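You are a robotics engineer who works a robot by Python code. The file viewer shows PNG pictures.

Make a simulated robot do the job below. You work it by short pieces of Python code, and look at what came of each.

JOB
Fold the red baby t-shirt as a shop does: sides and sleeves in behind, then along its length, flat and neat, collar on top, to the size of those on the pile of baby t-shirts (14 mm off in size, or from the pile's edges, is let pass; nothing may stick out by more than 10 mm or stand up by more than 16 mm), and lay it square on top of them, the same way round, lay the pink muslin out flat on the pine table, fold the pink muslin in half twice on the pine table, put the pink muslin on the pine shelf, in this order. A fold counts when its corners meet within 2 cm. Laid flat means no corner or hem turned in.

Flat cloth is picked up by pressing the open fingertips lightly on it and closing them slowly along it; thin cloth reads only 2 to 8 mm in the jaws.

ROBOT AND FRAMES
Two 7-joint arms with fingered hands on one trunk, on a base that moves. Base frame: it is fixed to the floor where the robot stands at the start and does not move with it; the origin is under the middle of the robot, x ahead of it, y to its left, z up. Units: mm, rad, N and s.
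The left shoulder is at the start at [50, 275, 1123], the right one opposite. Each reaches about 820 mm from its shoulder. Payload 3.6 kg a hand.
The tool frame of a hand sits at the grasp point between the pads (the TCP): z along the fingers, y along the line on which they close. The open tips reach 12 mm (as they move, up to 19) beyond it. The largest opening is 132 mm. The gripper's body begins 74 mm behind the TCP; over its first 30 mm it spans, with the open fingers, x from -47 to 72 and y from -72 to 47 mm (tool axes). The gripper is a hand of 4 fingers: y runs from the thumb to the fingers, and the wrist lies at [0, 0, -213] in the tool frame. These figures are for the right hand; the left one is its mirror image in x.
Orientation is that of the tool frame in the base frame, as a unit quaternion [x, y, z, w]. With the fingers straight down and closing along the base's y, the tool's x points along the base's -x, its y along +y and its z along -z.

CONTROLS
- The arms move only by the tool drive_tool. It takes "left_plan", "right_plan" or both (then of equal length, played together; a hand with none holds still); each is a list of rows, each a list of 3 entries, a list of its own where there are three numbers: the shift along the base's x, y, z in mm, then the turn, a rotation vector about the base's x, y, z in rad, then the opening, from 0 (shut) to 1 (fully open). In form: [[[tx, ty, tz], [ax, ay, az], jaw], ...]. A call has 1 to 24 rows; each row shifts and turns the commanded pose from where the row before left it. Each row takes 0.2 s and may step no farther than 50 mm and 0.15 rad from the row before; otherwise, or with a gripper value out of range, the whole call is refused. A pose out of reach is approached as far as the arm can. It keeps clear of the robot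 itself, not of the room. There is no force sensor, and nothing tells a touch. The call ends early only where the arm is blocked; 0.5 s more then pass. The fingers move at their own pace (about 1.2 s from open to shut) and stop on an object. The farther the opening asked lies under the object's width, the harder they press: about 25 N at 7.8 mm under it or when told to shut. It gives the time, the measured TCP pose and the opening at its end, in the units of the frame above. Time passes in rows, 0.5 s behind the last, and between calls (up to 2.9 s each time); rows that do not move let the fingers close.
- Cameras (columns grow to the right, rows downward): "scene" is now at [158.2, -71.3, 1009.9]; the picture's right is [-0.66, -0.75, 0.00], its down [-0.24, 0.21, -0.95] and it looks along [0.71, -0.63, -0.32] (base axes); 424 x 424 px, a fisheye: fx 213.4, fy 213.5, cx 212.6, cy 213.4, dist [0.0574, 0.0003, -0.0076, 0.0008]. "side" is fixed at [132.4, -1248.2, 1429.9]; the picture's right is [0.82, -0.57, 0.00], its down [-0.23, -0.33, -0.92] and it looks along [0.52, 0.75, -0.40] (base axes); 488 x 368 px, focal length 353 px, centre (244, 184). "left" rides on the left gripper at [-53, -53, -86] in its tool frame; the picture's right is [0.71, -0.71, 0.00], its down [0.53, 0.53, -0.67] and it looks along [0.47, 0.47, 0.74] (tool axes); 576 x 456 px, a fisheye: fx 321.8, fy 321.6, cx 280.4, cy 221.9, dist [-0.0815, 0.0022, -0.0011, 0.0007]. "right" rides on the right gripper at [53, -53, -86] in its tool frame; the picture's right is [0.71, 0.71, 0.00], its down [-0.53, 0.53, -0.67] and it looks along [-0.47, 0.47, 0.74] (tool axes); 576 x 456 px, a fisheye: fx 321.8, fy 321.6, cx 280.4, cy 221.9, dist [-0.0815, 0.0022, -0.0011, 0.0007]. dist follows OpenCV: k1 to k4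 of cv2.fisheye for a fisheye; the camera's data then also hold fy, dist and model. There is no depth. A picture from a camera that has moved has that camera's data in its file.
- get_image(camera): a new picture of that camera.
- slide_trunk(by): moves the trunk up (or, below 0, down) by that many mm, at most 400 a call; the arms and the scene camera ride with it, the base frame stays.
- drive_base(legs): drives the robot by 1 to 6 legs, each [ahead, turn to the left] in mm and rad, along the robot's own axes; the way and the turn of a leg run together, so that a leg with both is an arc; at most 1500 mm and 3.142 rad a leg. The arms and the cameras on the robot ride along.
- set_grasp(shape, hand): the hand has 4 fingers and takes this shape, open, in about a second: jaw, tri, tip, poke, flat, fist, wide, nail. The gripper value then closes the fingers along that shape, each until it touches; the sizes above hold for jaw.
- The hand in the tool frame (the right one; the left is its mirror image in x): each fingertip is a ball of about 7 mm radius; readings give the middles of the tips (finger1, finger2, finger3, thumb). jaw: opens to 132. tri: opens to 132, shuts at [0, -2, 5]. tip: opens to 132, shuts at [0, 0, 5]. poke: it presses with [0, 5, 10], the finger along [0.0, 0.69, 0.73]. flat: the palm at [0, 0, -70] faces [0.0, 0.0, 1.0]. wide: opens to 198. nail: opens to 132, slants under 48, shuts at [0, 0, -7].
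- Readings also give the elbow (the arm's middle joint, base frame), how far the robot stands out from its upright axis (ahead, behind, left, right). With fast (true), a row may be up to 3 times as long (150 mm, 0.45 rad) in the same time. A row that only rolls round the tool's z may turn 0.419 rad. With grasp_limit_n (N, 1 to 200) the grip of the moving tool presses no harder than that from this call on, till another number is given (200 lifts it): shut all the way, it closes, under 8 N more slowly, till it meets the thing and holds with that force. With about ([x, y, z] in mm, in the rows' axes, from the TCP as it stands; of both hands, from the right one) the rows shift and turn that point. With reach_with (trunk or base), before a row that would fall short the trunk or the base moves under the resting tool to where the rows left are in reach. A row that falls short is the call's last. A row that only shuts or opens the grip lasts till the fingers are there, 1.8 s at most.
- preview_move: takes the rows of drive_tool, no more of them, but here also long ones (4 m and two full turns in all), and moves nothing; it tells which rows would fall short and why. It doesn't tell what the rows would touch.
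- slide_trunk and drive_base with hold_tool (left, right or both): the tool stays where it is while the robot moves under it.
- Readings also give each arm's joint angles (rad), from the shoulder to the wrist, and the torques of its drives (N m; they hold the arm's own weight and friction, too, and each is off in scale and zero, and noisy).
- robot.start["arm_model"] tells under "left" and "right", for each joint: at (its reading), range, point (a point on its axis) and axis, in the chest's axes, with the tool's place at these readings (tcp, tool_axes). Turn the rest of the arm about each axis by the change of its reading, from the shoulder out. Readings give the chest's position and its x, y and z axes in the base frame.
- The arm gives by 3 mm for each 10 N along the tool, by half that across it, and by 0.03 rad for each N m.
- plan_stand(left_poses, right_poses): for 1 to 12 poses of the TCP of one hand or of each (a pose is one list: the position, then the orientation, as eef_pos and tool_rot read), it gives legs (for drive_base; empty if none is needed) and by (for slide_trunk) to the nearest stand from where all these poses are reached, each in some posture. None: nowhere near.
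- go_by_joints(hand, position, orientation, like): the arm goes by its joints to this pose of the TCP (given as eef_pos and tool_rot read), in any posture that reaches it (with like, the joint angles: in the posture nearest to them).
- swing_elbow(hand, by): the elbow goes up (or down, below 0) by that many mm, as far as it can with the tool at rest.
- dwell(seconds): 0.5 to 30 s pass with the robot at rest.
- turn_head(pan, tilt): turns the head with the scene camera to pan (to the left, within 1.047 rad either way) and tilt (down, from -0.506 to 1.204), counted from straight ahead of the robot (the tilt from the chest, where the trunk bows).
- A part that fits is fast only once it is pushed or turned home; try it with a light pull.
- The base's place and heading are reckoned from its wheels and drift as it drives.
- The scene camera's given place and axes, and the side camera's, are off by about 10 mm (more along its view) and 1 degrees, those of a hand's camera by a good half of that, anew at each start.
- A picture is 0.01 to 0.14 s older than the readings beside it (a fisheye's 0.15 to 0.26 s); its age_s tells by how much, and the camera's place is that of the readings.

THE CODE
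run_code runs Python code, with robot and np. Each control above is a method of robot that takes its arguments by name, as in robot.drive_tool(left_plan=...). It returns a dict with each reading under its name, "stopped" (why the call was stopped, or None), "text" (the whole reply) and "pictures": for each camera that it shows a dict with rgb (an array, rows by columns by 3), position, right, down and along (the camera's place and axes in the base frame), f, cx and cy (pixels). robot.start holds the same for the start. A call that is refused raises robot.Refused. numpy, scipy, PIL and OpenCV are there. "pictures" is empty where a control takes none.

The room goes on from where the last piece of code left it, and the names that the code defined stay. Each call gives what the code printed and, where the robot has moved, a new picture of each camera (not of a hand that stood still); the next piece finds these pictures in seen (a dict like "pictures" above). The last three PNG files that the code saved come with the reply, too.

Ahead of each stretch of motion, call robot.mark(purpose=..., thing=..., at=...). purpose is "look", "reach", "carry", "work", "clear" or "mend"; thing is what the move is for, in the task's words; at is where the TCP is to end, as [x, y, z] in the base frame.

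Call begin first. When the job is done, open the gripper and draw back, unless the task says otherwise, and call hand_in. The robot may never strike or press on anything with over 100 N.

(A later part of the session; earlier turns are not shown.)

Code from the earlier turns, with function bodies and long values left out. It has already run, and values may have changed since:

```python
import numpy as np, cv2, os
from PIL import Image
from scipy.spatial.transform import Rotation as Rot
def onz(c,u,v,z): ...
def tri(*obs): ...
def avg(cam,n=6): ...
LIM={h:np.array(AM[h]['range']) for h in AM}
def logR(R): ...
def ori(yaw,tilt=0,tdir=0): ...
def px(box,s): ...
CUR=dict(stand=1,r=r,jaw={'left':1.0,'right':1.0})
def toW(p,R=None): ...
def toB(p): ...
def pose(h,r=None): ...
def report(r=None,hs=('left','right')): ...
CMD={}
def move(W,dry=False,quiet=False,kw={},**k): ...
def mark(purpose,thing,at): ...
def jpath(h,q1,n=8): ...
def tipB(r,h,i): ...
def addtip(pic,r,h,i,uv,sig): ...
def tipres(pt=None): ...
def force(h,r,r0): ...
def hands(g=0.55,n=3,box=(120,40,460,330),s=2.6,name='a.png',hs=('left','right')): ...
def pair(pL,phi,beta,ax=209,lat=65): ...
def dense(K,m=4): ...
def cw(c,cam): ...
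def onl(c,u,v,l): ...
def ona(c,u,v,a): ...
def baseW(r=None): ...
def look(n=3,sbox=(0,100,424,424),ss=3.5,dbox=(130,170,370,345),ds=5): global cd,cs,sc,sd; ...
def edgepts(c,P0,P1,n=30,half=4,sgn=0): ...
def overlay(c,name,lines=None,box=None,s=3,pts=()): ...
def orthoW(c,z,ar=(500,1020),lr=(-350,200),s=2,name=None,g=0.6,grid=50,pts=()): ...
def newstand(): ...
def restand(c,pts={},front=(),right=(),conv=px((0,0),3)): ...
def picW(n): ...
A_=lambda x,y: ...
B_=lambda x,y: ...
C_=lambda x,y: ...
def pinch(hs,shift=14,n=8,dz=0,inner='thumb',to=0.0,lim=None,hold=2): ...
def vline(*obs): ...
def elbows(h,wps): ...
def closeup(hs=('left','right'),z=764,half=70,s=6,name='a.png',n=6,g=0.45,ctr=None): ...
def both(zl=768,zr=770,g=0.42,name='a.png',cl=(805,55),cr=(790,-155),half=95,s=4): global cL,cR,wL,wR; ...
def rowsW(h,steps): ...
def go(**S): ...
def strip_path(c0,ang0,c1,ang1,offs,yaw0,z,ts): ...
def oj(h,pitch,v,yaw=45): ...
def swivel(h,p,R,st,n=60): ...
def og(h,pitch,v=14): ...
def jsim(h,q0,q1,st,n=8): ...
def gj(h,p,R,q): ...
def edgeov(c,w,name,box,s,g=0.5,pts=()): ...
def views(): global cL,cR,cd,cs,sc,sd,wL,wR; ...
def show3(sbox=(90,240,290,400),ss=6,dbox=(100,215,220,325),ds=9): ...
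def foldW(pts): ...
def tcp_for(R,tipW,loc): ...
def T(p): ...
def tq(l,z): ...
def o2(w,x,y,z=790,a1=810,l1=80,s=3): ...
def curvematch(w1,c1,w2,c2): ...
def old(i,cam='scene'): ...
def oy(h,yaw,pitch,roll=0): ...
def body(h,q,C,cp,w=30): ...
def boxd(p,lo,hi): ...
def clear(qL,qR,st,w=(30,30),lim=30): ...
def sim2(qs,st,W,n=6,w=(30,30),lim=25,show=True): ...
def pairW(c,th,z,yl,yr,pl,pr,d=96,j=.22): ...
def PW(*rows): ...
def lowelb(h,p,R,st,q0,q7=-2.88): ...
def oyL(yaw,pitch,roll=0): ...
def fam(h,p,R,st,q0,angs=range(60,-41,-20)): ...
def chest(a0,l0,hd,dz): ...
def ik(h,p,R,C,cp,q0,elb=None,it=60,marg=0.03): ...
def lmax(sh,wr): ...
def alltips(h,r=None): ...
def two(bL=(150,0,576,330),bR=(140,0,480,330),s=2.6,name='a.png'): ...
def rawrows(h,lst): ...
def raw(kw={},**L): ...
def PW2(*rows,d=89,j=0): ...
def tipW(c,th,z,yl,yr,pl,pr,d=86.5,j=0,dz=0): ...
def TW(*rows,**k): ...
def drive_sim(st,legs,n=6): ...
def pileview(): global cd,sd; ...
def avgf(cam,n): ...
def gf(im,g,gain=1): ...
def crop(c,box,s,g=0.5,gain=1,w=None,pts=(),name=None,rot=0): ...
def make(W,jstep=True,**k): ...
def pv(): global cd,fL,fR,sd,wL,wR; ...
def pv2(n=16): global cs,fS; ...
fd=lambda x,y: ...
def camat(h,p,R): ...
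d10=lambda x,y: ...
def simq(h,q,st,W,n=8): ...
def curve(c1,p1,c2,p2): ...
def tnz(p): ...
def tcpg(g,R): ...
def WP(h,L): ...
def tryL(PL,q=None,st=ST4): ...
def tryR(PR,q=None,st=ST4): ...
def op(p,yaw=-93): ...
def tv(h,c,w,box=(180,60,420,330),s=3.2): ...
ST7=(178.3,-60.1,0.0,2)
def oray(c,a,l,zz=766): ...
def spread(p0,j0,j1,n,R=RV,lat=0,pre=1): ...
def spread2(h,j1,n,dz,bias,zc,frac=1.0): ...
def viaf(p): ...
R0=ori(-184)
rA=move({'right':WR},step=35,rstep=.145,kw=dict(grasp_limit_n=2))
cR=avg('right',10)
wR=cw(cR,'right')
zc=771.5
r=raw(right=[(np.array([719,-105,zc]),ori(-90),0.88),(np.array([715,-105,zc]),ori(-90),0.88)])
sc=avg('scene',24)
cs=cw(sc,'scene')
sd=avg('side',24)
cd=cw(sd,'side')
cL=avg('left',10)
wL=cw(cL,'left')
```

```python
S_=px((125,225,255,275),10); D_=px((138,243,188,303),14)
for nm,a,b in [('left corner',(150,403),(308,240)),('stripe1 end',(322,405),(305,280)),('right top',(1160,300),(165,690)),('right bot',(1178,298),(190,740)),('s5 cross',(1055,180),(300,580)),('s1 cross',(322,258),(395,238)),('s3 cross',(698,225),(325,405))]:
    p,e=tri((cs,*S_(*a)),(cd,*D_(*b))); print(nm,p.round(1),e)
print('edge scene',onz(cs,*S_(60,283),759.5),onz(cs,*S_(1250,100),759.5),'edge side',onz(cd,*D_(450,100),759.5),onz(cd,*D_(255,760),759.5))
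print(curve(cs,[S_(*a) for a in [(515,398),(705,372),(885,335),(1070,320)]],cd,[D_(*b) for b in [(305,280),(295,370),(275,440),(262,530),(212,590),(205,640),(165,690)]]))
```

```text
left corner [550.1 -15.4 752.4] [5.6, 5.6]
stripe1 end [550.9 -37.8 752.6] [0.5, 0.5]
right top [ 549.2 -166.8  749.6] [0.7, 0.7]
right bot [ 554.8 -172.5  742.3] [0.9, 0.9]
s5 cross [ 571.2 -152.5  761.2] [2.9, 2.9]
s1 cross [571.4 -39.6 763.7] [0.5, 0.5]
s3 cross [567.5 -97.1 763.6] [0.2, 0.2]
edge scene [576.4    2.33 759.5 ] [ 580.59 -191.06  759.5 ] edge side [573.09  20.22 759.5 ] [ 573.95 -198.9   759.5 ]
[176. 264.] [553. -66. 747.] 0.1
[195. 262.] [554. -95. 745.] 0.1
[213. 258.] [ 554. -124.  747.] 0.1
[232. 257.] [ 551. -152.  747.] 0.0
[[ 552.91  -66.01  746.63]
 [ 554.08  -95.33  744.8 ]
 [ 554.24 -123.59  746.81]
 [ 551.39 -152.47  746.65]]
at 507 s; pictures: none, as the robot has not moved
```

```python
def lowout(R,j,zt=5.):
    r_=7+66*j; T4=[R@np.array(v) for v in ([r_,0,zt],[0,r_,zt],[-r_,0,zt],[0,-r_,zt])]
    lo=sorted(T4,key=lambda v:v[2])[:2]; return max(lo,key=lambda v:v[0])
def PW_(P,R,j,zt=5.): return (np.array(P,float)-lowout(R,j,zt),R,j)
RLp=oy('left',-42,35,90); RRp=oy('right',52,35,-180)
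WL=[((600,70,830),oy('left',-42,70,100),0.3),((535,5,805),oy('left',-42,45,90),0.3),PW_((556,10,748),RLp,0.3),PW_((565,-24,748),RLp,0.3)]
WR=[((700,-120,830),ori(-90),0.88),((560,-190,820),oy('right',52,52,-180),0.3),PW_((556,-192,746),RRp,0.3),PW_((565,-156,746),RRp,0.3)]
qs={h:np.array(CUR['r'][h+'_joint angles']) for h in ('left','right')}
qe=sim2(qs,ST7,{'left':WL,'right':WR},n=8,w=(40,40),lim=25)
print(fam('left',WL[1][0],WL[1][1],ST7,qe['left'],angs=(60,45,30,20)))
print(fam('left',WL[2][0],WL[2][1],ST7,qe['left'],angs=(60,45,30,20)))
```

```text
l [600.  70. 830.] err 0 elb [450. 386. 973.] wr [ 545.  119. 1032.] [ 0.88  0.77 -0.89  2.1   1.   -1.52  1.18]
r [ 700. -120.  830.] err 0 elb [ 529. -354. 1042.] wr [ 700. -120. 1045.] [ 1.32  0.37 -1.1   1.2  -1.85  1.61 -2.11]
      {'Rfing-table': 14, 'Lup-wallL': 12}
l [535.   5. 805.] err 0 elb [370. 382. 883.] wr [422. 107. 957.] [ 0.52  0.67 -1.    2.38  0.3  -1.29  1.5 ]
r [ 560. -190.  820.] err 0 elb [ 391. -570.  980.] wr [ 479. -295.  989.] [ 0.71  1.   -0.98  2.34 -2.35  1.06 -1.84]
      {'Lup-wallL': 8, 'Lfore-wallL': 22}
l [548.  -9. 766.] err 0 elb [328. 383. 859.] wr [418. 109. 890.] [ 0.37  0.65 -1.04  2.23  0.04 -0.97  1.5 ]
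r [ 545. -175.  764.] err 0 elb [ 313. -574.  917.] wr [ 437. -314.  888.] [ 0.35  0.94 -0.98  2.25 -2.78  0.64 -1.86]
      {'Lup-wallL': 14, 'Rfing-table': 10, 'Lfing-table': 12}
l [557. -43. 766.] err 0 elb [344. 349. 848.] wr [427.  75. 890.] [ 0.42  0.53 -1.06  2.16  0.03 -1.02  1.49]
r [ 554. -139.  764.] err 0 elb [ 332. -544.  894.] wr [ 446. -278.  888.] [ 0.4   0.81 -1.    2.2  -2.81  0.73 -1.86]
      {'Rfing-table': 3, 'Lfing-table': 4, 'Lup-wallL': 24}
[(60, array([338., 363., 852.]), array([ 0.39,  0.57, -0.87,  2.37,  0.3 , -1.35,  1.33])), (45, array([293., 325., 817.]), array([ 0.23,  0.41, -0.72,  2.36,  0.28, -1.41,  1.09])), (30, array([251., 275., 795.]), array([ 0.09,  0.22, -0.6 ,  2.36,  0.23, -1.48,  0.85])), (20, array([226., 237., 789.]), array([ 0.02,  0.09, -0.53,  2.35,  0.19, -1.51,  0.68]))]
[(60, array([293., 365., 835.]), array([ 0.24,  0.56, -0.91,  2.23,  0.1 , -0.98,  1.3 ])), (45, array([245., 327., 808.]), array([ 0.08,  0.41, -0.74,  2.22,  0.16, -1.01,  1.01])), (30, array([203., 277., 793.]), array([-0.05,  0.23, -0.61,  2.21,  0.21, -1.05,  0.73])), (20, array([179., 239., 789.]), array([-0.13,  0.1 , -0.52,  2.21,  0.23, -1.09,  0.55]))]
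at 507 s; pictures: none, as the robot has not moved
```

```python
import inspect
report()
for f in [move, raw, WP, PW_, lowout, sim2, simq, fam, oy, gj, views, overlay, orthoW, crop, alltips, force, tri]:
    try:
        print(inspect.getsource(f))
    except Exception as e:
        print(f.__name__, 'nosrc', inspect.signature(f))
print(WL); print(WR)
```

```text
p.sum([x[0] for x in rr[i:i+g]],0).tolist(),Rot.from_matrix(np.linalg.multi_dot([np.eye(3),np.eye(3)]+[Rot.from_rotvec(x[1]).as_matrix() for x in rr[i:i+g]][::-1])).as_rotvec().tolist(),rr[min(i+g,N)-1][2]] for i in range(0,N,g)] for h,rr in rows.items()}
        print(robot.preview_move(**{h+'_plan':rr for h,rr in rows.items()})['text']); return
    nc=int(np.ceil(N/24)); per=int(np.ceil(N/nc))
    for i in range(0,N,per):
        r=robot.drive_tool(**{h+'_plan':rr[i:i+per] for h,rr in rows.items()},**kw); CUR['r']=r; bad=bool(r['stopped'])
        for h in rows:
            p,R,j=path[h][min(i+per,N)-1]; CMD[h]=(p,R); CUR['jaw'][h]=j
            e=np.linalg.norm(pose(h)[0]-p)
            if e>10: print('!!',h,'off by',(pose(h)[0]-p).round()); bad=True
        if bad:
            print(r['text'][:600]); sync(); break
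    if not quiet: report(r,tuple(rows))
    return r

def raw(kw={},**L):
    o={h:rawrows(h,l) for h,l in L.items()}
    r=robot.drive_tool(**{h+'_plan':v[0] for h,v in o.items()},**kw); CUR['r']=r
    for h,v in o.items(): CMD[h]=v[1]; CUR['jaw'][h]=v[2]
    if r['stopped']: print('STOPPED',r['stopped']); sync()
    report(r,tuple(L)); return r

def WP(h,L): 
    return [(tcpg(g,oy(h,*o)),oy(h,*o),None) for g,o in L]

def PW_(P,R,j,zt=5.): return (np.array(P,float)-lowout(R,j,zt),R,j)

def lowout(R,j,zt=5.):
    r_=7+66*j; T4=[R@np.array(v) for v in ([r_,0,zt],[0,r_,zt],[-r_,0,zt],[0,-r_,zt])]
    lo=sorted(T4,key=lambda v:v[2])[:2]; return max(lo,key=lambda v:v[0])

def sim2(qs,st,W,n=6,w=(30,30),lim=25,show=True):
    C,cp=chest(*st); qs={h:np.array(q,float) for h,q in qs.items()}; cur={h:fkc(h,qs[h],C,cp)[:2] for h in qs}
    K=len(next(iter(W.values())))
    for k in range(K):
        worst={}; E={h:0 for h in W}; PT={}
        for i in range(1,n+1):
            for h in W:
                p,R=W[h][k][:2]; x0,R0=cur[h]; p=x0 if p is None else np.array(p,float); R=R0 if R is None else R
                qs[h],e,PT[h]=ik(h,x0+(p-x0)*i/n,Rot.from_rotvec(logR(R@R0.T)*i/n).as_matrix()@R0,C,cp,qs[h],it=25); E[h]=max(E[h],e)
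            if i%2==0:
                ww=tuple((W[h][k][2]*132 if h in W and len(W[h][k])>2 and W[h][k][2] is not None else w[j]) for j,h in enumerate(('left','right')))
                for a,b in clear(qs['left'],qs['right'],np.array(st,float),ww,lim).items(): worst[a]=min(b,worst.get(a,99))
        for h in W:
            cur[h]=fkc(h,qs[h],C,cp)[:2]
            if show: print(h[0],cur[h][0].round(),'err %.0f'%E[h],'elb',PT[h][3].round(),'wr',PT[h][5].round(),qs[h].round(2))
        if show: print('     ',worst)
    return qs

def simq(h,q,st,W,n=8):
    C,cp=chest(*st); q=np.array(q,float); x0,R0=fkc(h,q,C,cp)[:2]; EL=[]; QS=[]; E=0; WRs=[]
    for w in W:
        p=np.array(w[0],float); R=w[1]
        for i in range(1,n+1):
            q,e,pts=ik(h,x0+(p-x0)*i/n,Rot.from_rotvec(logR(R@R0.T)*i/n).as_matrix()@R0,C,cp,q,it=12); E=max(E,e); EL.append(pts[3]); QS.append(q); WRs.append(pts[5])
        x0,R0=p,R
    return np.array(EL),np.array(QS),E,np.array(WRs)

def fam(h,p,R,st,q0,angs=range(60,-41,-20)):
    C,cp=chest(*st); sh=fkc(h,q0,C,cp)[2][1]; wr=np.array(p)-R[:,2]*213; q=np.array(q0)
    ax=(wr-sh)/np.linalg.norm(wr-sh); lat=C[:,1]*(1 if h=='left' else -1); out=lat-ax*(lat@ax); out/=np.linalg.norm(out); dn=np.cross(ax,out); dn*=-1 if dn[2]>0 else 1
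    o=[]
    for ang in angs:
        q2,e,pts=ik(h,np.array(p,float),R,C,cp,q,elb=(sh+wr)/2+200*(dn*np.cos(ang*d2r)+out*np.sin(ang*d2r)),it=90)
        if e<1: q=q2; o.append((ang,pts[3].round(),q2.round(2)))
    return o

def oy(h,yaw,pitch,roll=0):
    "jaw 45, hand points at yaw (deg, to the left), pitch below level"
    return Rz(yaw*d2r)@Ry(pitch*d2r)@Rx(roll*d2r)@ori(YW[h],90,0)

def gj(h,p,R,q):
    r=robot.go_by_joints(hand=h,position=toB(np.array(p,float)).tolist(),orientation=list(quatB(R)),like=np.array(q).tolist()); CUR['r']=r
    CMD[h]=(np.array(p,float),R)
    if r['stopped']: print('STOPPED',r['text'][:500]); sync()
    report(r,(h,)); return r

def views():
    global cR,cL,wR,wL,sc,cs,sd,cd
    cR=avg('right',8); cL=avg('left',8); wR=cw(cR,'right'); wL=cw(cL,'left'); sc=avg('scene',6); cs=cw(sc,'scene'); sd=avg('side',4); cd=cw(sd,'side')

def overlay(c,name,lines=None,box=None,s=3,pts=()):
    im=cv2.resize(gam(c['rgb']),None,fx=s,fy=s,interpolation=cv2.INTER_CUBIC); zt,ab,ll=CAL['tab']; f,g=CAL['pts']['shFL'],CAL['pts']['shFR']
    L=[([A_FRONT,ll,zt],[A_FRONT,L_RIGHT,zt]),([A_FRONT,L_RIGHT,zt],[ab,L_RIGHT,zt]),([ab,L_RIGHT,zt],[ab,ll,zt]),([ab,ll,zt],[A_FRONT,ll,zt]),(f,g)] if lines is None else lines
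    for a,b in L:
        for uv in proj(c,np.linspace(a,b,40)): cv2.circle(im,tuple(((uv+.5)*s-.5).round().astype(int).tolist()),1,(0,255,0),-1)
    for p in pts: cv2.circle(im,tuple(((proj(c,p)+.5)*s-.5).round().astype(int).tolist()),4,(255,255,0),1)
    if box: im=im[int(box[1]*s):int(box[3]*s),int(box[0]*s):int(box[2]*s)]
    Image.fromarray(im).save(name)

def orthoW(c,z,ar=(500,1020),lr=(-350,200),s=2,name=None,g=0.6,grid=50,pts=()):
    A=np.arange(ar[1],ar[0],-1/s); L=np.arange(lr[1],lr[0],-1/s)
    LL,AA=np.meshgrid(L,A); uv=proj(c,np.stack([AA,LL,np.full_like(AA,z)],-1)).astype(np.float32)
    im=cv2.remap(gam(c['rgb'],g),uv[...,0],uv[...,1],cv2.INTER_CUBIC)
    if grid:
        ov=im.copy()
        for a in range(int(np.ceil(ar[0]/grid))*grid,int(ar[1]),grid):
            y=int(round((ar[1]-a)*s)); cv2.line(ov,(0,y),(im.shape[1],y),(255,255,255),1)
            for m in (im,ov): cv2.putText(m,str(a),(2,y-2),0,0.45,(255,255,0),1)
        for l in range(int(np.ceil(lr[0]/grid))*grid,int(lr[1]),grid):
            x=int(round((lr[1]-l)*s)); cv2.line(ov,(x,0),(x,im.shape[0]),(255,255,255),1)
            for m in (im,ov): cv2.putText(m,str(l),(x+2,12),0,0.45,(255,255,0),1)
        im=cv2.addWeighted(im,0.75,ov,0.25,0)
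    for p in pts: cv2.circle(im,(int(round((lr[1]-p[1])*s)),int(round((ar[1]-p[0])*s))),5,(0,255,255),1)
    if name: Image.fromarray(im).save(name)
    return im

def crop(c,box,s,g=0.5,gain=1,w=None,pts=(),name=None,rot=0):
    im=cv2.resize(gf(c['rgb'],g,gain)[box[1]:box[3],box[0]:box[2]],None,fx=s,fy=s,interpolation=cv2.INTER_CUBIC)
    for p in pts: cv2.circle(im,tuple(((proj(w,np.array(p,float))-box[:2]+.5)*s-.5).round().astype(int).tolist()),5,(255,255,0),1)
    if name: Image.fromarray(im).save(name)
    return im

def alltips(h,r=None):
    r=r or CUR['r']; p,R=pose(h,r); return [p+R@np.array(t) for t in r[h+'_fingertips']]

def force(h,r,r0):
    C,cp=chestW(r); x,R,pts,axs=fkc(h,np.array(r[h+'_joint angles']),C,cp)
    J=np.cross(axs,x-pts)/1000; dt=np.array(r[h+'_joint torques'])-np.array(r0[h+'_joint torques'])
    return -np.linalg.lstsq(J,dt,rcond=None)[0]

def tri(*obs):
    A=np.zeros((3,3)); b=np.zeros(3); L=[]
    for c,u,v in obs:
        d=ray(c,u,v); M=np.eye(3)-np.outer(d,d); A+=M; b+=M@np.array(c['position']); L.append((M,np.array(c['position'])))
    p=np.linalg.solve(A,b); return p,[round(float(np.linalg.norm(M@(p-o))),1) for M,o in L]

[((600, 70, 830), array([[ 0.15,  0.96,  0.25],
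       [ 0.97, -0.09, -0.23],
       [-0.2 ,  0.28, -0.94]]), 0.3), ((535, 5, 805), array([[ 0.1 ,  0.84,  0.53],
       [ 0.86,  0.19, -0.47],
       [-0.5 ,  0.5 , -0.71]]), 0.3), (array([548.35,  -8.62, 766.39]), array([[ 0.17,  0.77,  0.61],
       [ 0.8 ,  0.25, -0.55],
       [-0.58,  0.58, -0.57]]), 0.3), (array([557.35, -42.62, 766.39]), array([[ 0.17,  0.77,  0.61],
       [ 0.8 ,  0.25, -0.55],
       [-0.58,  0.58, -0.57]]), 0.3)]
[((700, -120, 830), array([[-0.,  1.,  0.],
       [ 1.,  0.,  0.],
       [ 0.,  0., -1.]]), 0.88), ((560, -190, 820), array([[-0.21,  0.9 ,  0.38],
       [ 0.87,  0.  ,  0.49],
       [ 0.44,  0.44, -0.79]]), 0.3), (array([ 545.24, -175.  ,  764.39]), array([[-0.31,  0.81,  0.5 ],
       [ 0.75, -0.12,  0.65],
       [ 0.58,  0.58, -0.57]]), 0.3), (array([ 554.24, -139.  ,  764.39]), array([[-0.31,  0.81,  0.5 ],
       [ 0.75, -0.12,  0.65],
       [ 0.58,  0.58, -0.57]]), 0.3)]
at 507 s; pictures: none, as the robot has not moved
```

```python
report()
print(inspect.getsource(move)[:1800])
views()
orthoW(cs,760,ar=(480,960),lr=(-330,150),s=2,name='o1.png')
overlay(cs,'o2.png',s=3)
overlay(cd,'o3.png',s=3)
```

```text
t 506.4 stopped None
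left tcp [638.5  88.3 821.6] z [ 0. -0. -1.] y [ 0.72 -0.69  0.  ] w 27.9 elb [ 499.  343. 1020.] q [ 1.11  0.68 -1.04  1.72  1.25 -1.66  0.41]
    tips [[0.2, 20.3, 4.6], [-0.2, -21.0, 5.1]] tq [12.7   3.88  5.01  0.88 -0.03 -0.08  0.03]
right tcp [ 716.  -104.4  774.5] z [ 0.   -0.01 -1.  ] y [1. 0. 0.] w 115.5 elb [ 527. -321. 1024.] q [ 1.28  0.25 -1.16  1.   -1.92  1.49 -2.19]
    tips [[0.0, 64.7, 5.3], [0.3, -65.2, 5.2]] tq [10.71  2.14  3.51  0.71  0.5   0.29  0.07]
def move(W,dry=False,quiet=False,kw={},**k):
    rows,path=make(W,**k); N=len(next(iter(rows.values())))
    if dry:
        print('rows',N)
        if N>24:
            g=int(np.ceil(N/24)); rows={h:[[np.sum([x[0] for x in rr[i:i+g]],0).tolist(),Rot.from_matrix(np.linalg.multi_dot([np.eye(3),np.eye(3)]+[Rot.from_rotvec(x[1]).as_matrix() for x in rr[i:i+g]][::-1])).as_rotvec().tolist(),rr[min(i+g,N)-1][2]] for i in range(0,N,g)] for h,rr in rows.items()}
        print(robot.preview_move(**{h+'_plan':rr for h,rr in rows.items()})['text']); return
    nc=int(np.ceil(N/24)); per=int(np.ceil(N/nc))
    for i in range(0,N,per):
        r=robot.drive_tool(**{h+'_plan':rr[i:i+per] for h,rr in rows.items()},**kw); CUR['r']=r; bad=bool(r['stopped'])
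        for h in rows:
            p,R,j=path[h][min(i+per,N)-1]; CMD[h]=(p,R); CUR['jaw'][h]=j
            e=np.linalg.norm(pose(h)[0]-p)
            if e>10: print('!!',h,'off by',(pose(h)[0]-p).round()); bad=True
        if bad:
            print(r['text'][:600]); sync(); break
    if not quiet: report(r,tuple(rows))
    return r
at 507 s; pictures: o1.png, o2.png, o3.png
```

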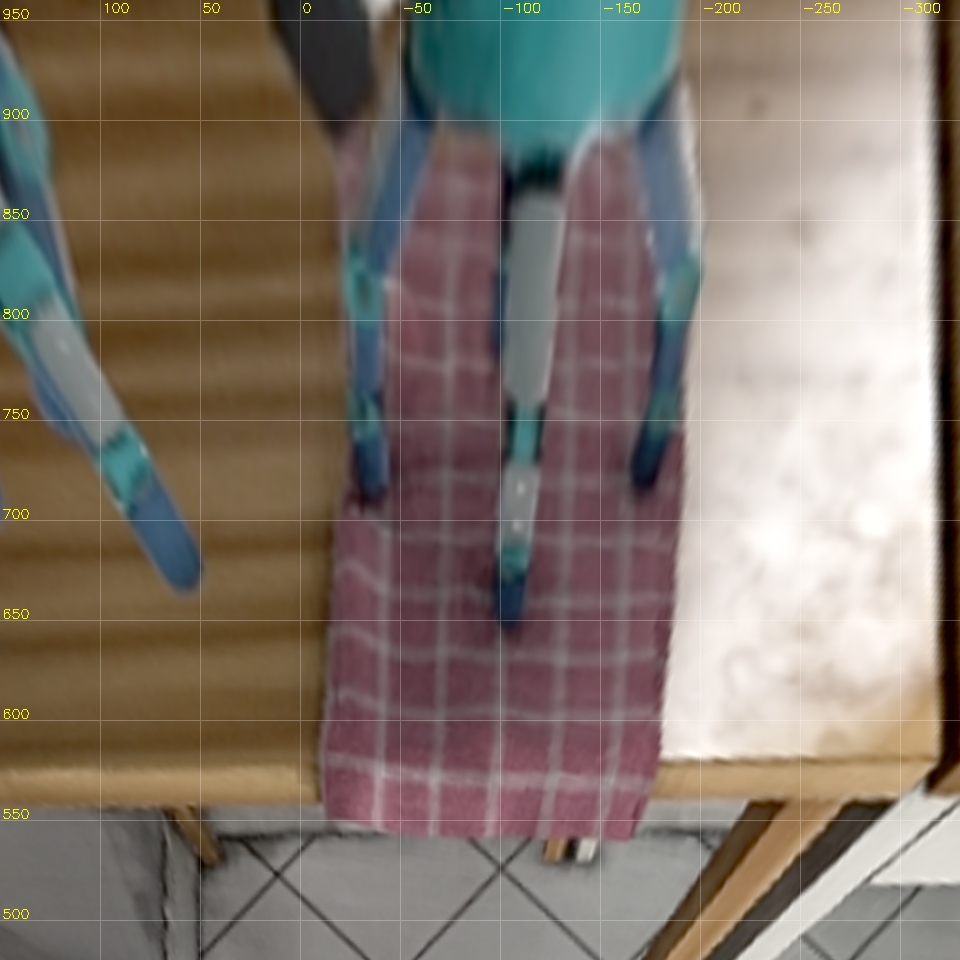

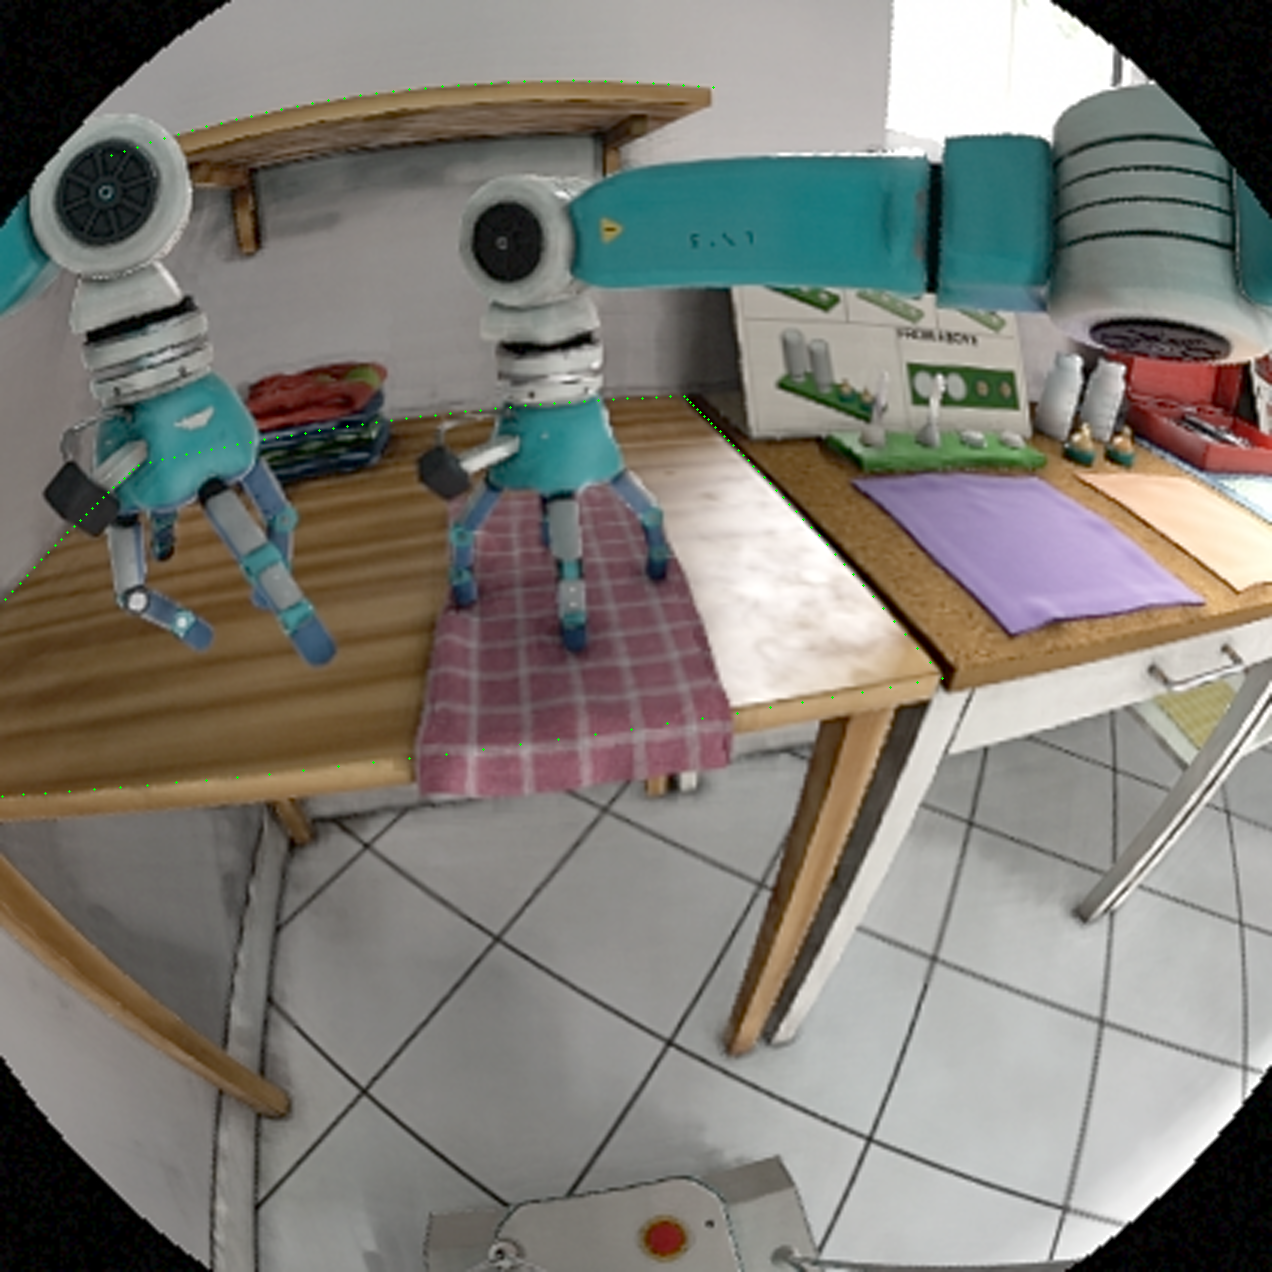

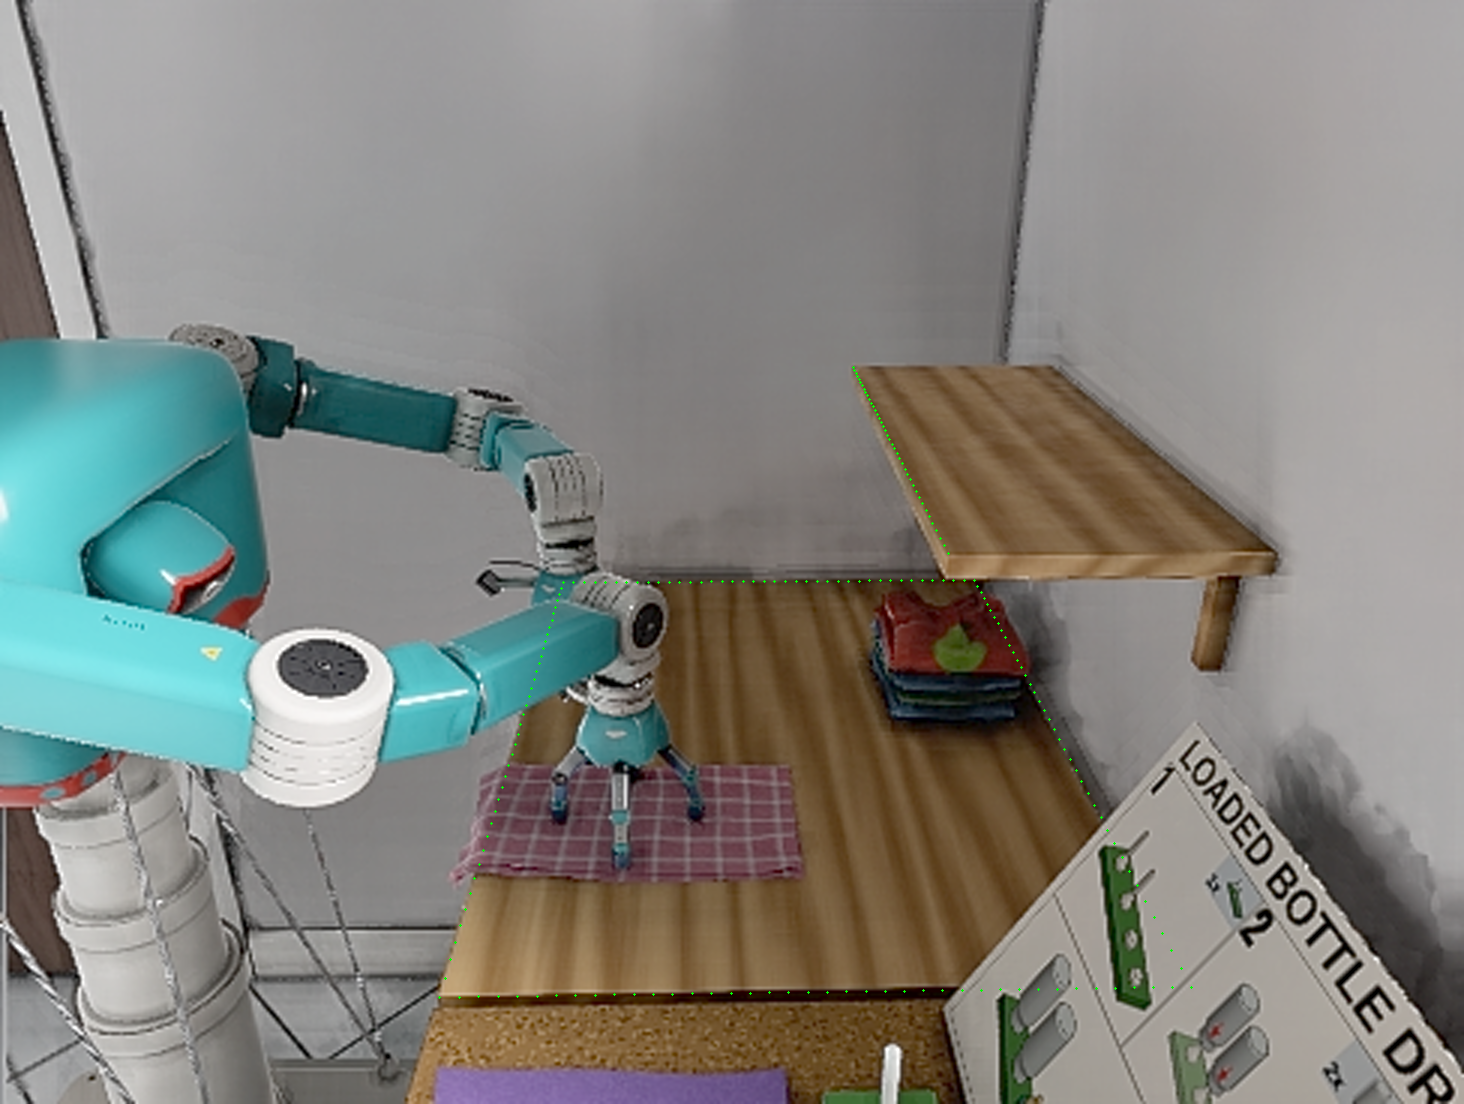

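```python
qs={h:np.array(CUR['r'][h+'_joint angles']) for h in ('left','right')}
print(fam('left',pose('left')[0],pose('left')[1],ST7,qs['left'],angs=range(90,0,-10)))
print()
E,Q,err,Wr=simq('left',qs['left'],ST7,WL,n=4)
for e,q in zip(E,Q): print(e.round(),q.round(2))
print(err)
for w in WL[1:]:
    print(fam('left',w[0],w[1],ST7,Q[-1],angs=range(90,0,-15)))
print(LIM)
```

```text
[(90, array([ 505.,  345., 1059.]), array([ 1.26,  0.74, -1.23,  1.7 ,  1.39, -1.51,  0.43])), (80, array([ 498.,  342., 1024.]), array([ 1.14,  0.68, -1.06,  1.69,  1.29, -1.64,  0.4 ])), (70, array([489., 333., 991.]), array([ 1.04,  0.62, -0.91,  1.69,  1.18, -1.77,  0.35])), (60, array([479., 318., 960.]), array([ 0.95,  0.53, -0.76,  1.69,  1.05, -1.89,  0.29])), (50, array([470., 303., 938.]), array([ 0.88,  0.46, -0.65,  1.68,  0.95, -1.98,  0.23])), (40, array([470., 303., 938.]), array([ 0.88,  0.46, -0.65,  1.68,  0.95, -1.98,  0.23])), (30, array([470., 303., 938.]), array([ 0.88,  0.46, -0.65,  1.68,  0.95, -1.98,  0.23])), (20, array([470., 303., 938.]), array([ 0.88,  0.46, -0.65,  1.68,  0.95, -1.98,  0.23])), (10, array([470., 303., 938.]), array([ 0.88,  0.46, -0.65,  1.68,  0.95, -1.98,  0.23]))]

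[ 484.  357. 1006.] [ 1.05  0.71 -0.99  1.81  1.22 -1.61  0.59]
[473. 369. 997.] [ 1.    0.74 -0.95  1.91  1.16 -1.57  0.79]
[461. 379. 986.] [ 0.94  0.76 -0.92  2.01  1.09 -1.54  0.98]
[450. 386. 974.] [ 0.88  0.77 -0.89  2.1   1.   -1.52  1.18]
[435. 390. 955.] [ 0.8   0.76 -0.9   2.2   0.87 -1.45  1.28]
[418. 391. 934.] [ 0.72  0.74 -0.93  2.28  0.7  -1.4   1.37]
[397. 388. 910.] [ 0.63  0.71 -0.96  2.34  0.51 -1.35  1.45]
[372. 383. 885.] [ 0.53  0.67 -1.01  2.38  0.3  -1.29  1.51]
[361. 384. 879.] [ 0.49  0.67 -1.02  2.35  0.24 -1.21  1.5 ]
[351. 385. 873.] [ 0.45  0.67 -1.04  2.31  0.17 -1.13  1.5 ]
[340. 385. 867.] [ 0.42  0.66 -1.05  2.28  0.1  -1.05  1.5 ]
[330. 384. 861.] [ 0.38  0.65 -1.05  2.23  0.04 -0.97  1.51]
[334. 375. 858.] [ 0.39  0.62 -1.06  2.22  0.04 -0.98  1.51]
[338. 367. 855.] [ 0.4   0.6  -1.06  2.2   0.03 -0.99  1.51]
[342. 359. 852.] [ 0.42  0.57 -1.07  2.18  0.03 -1.    1.51]
[346. 350. 850.] [ 0.43  0.54 -1.07  2.16  0.03 -1.01  1.51]
7.568958695643795e-06
[(90, array([427., 396., 951.]), array([ 0.8 ,  0.79, -1.28,  2.38,  0.28, -1.2 ,  1.82])), (75, array([384., 387., 898.]), array([ 0.58,  0.7 , -1.06,  2.38,  0.3 , -1.27,  1.57])), (60, array([338., 363., 853.]), array([ 0.39,  0.57, -0.87,  2.37,  0.3 , -1.35,  1.33])), (45, array([293., 325., 817.]), array([ 0.23,  0.41, -0.72,  2.36,  0.28, -1.41,  1.09])), (30, array([251., 275., 795.]), array([ 0.09,  0.22, -0.6 ,  2.36,  0.23, -1.48,  0.85])), (15, array([214., 216., 788.]), array([-0.02,  0.02, -0.49,  2.35,  0.17, -1.53,  0.6 ]))]
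[(90, array([393., 397., 914.]), array([ 0.65,  0.76, -1.33,  2.24, -0.06, -0.97,  1.87])), (75, array([343., 388., 871.]), array([ 0.43,  0.68, -1.11,  2.23,  0.02, -0.97,  1.59])), (60, array([293., 365., 835.]), array([ 0.24,  0.56, -0.91,  2.23,  0.1 , -0.98,  1.3 ])), (45, array([245., 327., 808.]), array([ 0.08,  0.41, -0.74,  2.22,  0.16, -1.01,  1.01])), (30, array([203., 277., 793.]), array([-0.05,  0.23, -0.61,  2.21,  0.21, -1.05,  0.73])), (15, array([169., 219., 790.]), array([-0.16,  0.03, -0.49,  2.21,  0.24, -1.11,  0.46]))]
[(90, array([411., 364., 904.]), array([ 0.69,  0.64, -1.34,  2.16, -0.04, -1.02,  1.87])), (75, array([362., 356., 862.]), array([ 0.49,  0.57, -1.13,  2.16,  0.01, -1.01,  1.6 ])), (60, array([312., 334., 827.]), array([ 0.31,  0.46, -0.95,  2.15,  0.06, -1.02,  1.32])), (45, array([264., 298., 802.]), array([ 0.15,  0.32, -0.79,  2.15,  0.1 , -1.04,  1.04])), (30, array([220., 252., 789.]), array([ 0.01,  0.15, -0.66,  2.14,  0.13, -1.06,  0.77])), (15, array([184., 197., 789.]), array([-0.12, -0.03, -0.55,  2.13,  0.15, -1.1 ,  0.5 ]))]
{'left': array([[-1.15,  2.97],
       [-0.4 ,  2.57],
       [-2.57,  2.57],
       [ 0.03,  2.51],
       [-2.86,  2.86],
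       [-2.01,  2.01],
       [-3.  ,  3.  ]]), 'right': array([[-1.15,  2.97],
       [-0.4 ,  2.57],
       [-2.57,  2.57],
       [ 0.03,  2.51],
       [-2.86,  2.86],
       [-2.01,  2.01],
       [-3.  ,  3.  ]])}
at 507 s; pictures: none, as the robot has not moved
```

```python
F=fam('left',pose('left')[0],pose('left')[1],ST7,qs['left'],angs=[80,70,62,56])
for f in F[2:]:
    E,Q,err,Wr=simq('left',f[2],ST7,WL,n=4)
    print(f[1],'max l',E[:,1].max().round(),'end',E[-1].round(),Q[-1].round(2),err)
# other path: go inward first
RLp=oy('left',-42,35,90); RRp=oy('right',52,35,-180)
print(lowout(RLp,0.3), lowout(RRp,0.3))
for R in (RLp,RRp):
    r_=7+66*.3
    print([ (R@np.array(v)).round() for v in ([r_,0,5],[0,r_,5],[-r_,0,5],[0,-r_,5])], 'cam',(R@np.array([-53 if R is RLp else 53,-53,-86])).round())
```

```text
[481. 321. 966.] max l 352.0 end [288. 317. 813.] [ 0.22  0.39 -0.87  2.15  0.08 -1.03  1.18] 9.51276780432485e-06
[475. 311. 949.] max l 333.0 end [266. 300. 803.] [ 0.15  0.32 -0.8   2.15  0.1  -1.04  1.06] 1.0369373454860815e-05
[  7.65  18.62 -18.39] [ 10.76 -17.   -18.39]
[array([  8.,  19., -18.]), array([24.,  4., 13.]), array([ -2., -24.,  13.]), array([-18., -10., -18.])] cam [-103.   -9.   49.]
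[array([-6., 23., 13.]), array([24.,  0., 13.]), array([ 11., -17., -18.]), array([-19.,   6., -18.])] cam [-102.   -9.   49.]
at 507 s; pictures: none, as the robot has not moved
```

```python
mark('reach','pink muslin',(548,-9,766))
r=robot.set_grasp(shape='jaw',hand='left'); CUR['r']=r; CUR['jaw']['left']=1
r=robot.swing_elbow(hand='left',by=-68); CUR['r']=r; report(r,('left',))
qs={h:np.array(CUR['r'][h+'_joint angles']) for h in ('left','right')}
print(CMD['left'][0],CMD['right'][0])
WL1=[(np.array([615.,80,828]),Rot.from_rotvec(logR(RLp@CMD['left'][1].T)*0.2).as_matrix()@CMD['left'][1],0.7),(np.array([560.,40,812]),Rot.from_rotvec(logR(RLp@CMD['left'][1].T)*0.72).as_matrix()@CMD['left'][1],0.3)]
WR1=[(np.array([715.,-105,815]),CMD['right'][1],0.88),(np.array([585.,-185,822]),WR[1][1],0.3)]
_=sim2(qs,ST7,{'left':WL1+[PW_((553,14,746),RLp,.3)],'right':WR1+[PW_((553,-196,744),RRp,.3)]})
```

```text
t 508.8 stopped None
left tcp [638.8  88.2 821.5] z [ 0. -0. -1.] y [ 0.72 -0.69  0.  ] w 131.4 elb [480. 318. 960.] q [ 0.93  0.53 -0.76  1.71  1.03 -1.89  0.29]
    tips [[0.4, 72.1, 6.2], [-0.1, -73.4, 4.7]] tq [12.18  3.13  3.96  1.7  -0.02  0.02  0.06]
[638.5  88.  821.8] [ 715.  -105.   771.5]
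l [615.  80. 828.] err 0 elb [448. 342. 930.] wr [ 595.  117. 1039.] [ 0.79  0.57 -0.65  1.91  1.02 -1.81  0.47]
r [ 715. -105.  815.] err 0 elb [ 529. -326. 1040.] wr [ 715. -105. 1030.] [ 1.34  0.29 -1.12  1.04 -1.86  1.56 -2.17]
      {'Rfing-table': 13}
l [560.  40. 812.] err 0 elb [326. 359. 844.] wr [470. 145. 976.] [ 0.33  0.53 -0.58  2.31  0.6  -1.43  0.83]
r [ 585. -185.  822.] err 0 elb [ 405. -561.  983.] wr [ 504. -290.  991.] [ 0.76  0.97 -0.98  2.25 -2.29  1.04 -1.88]
      {}
l [545.  -5. 764.] err 0 elb [226. 316. 802.] wr [415. 113. 888.] [ 0.02  0.36 -0.69  2.23  0.18 -1.01  0.91]
r [ 542. -179.  762.] err 0 elb [ 308. -577.  917.] wr [ 434. -318.  886.] [ 0.34  0.95 -0.97  2.25 -2.78  0.63 -1.87]
      {'Lfing-table': 10, 'Rfing-table': 4}
at 509 s; pictures: scene, left, side
```

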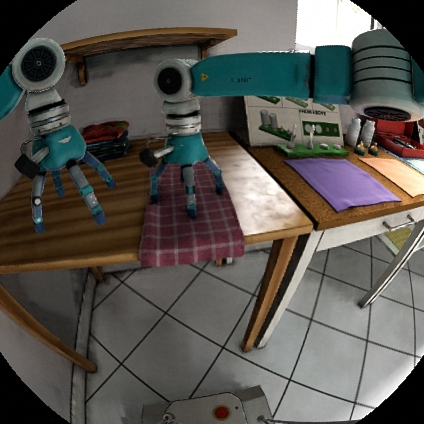

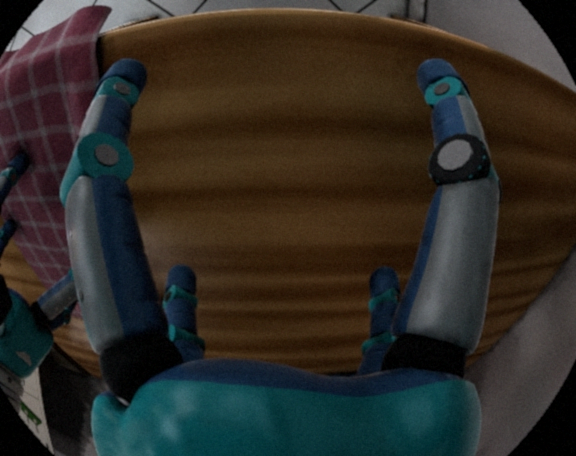

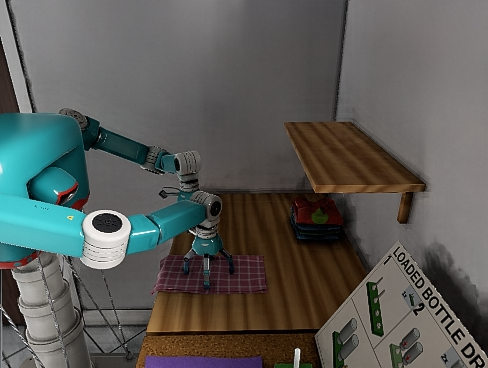

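```python
mark('reach','pink muslin',(545,-5,764))
WR1=[(np.array([715.,-105,815]),CMD['right'][1],0.88),(np.array([565.,-188,815]),WR[1][1],0.3)]
r=move({'left':WL1,'right':WR1},step=45)
eL=[x for x in [toW(np.array(r['left_elbow']))]] if 'toW' in globals() else None
print(eL)
```

```text
t 510.8 stopped None
left tcp [560.6  39.5 811.3] z [ 0.42 -0.49 -0.76] y [ 0.86 -0.06  0.51] w 41.1 elb [342. 381. 871.] q [ 0.38  0.63 -0.68  2.31  0.6  -1.34  0.93]
    tips [[0.7, 23.0, 4.7], [0.1, -28.9, 4.9]] tq [ 6.63  2.28  3.07  2.5  -0.03  0.31 -0.01]
right tcp [ 564.4 -188.6  814.4] z [ 0.38  0.48 -0.79] y [0.9  0.   0.44] w 44.7 elb [ 394. -567.  978.] q [ 0.69  0.98 -0.99  2.32 -2.4   1.05 -1.84]
    tips [[0.8, 26.4, 4.8], [-0.2, -30.1, 4.9]] tq [ 8.72  4.35  5.3   1.78  0.04 -0.27 -0.05]
[array([342.44, 381.39, 871.  ])]
at 511 s; pictures: scene, right, left, side
```

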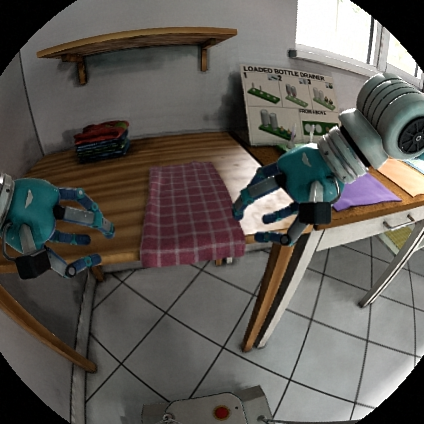

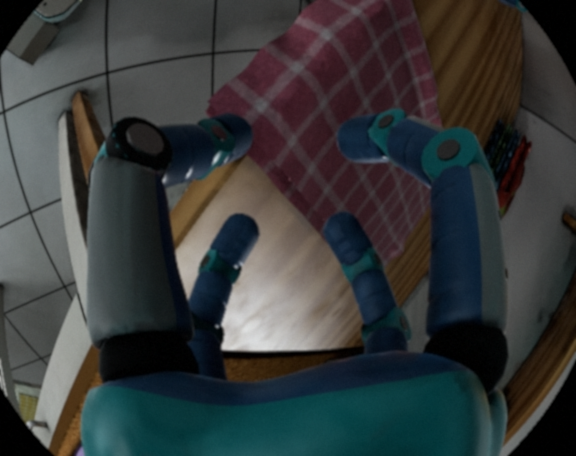

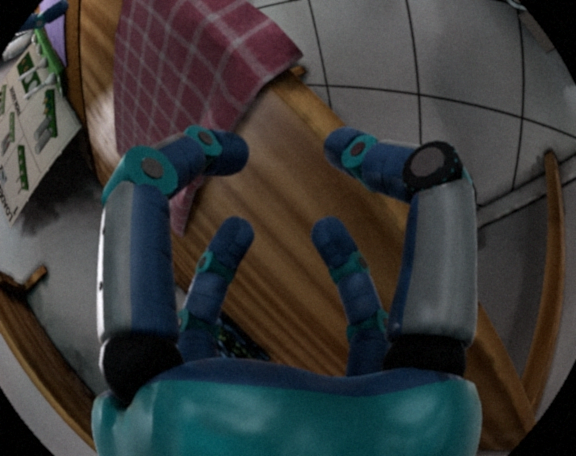

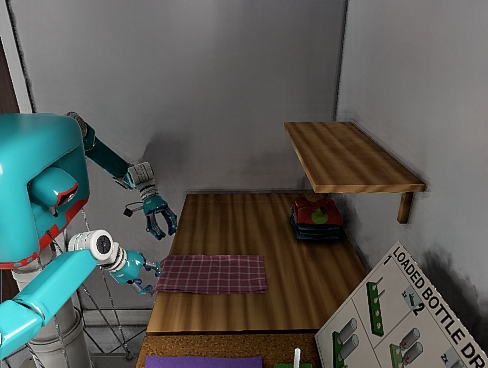

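```python
views()
qs={h:np.array(CUR['r'][h+'_joint angles']) for h in ('left','right')}
E,Q,err,Wr=simq('left',qs['left'],ST7,[PW_((553,14,746),RLp,.3),PW_((565,-24,746),RLp,.3)],n=4)
for e,q in zip(E,Q): print(e.round(),q.round(2))
print(fam('left',*pose('left'),ST7,qs['left'],angs=range(70,20,-10)))
orthoW(cs,760,ar=(500,940),lr=(-300,100),s=2.5,name='o1.png',grid=25)
ptsL=[(551,-11,751),(554,-95,745),(576,-12,760)]
ptsR=[(550,-167,748),(555,-172,742),(576,-178,760)]
a=crop(cL,(150,0,400,200),5,w=wL,pts=ptsL); b=crop(cR,(150,0,400,200),5,w=wR,pts=ptsR)
Image.fromarray(a).save('o2.png'); Image.fromarray(b).save('o3.png')
```

```text
[318. 373. 849.] [ 0.31  0.59 -0.7   2.31  0.49 -1.26  0.96]
[296. 363. 835.] [ 0.24  0.54 -0.73  2.29  0.37 -1.18  0.99]
[272. 351. 823.] [ 0.17  0.5  -0.75  2.27  0.26 -1.09  1.02]
[247. 337. 812.] [ 0.09  0.44 -0.76  2.23  0.15 -0.99  1.05]
[252. 328. 809.] [ 0.11  0.41 -0.78  2.21  0.14 -1.01  1.05]
[257. 319. 807.] [ 0.12  0.38 -0.78  2.19  0.12 -1.01  1.05]
[261. 310. 805.] [ 0.14  0.35 -0.79  2.16  0.11 -1.02  1.06]
[266. 301. 803.] [ 0.15  0.33 -0.8   2.14  0.09 -1.03  1.06]
[(70, array([380., 414., 918.]), array([ 0.57,  0.8 , -0.88,  2.31,  0.65, -1.2 ,  1.15])), (60, array([357., 395., 884.]), array([ 0.46,  0.69, -0.74,  2.31,  0.64, -1.3 ,  1.01])), (50, array([334., 370., 854.]), array([ 0.36,  0.58, -0.62,  2.3 ,  0.62, -1.39,  0.88])), (40, array([313., 339., 829.]), array([ 0.28,  0.45, -0.52,  2.3 ,  0.58, -1.48,  0.74])), (30, array([293., 303., 810.]), array([ 0.22,  0.31, -0.43,  2.29,  0.53, -1.57,  0.6 ]))]
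at 511 s; pictures: o1.png, o2.png, o3.png
```

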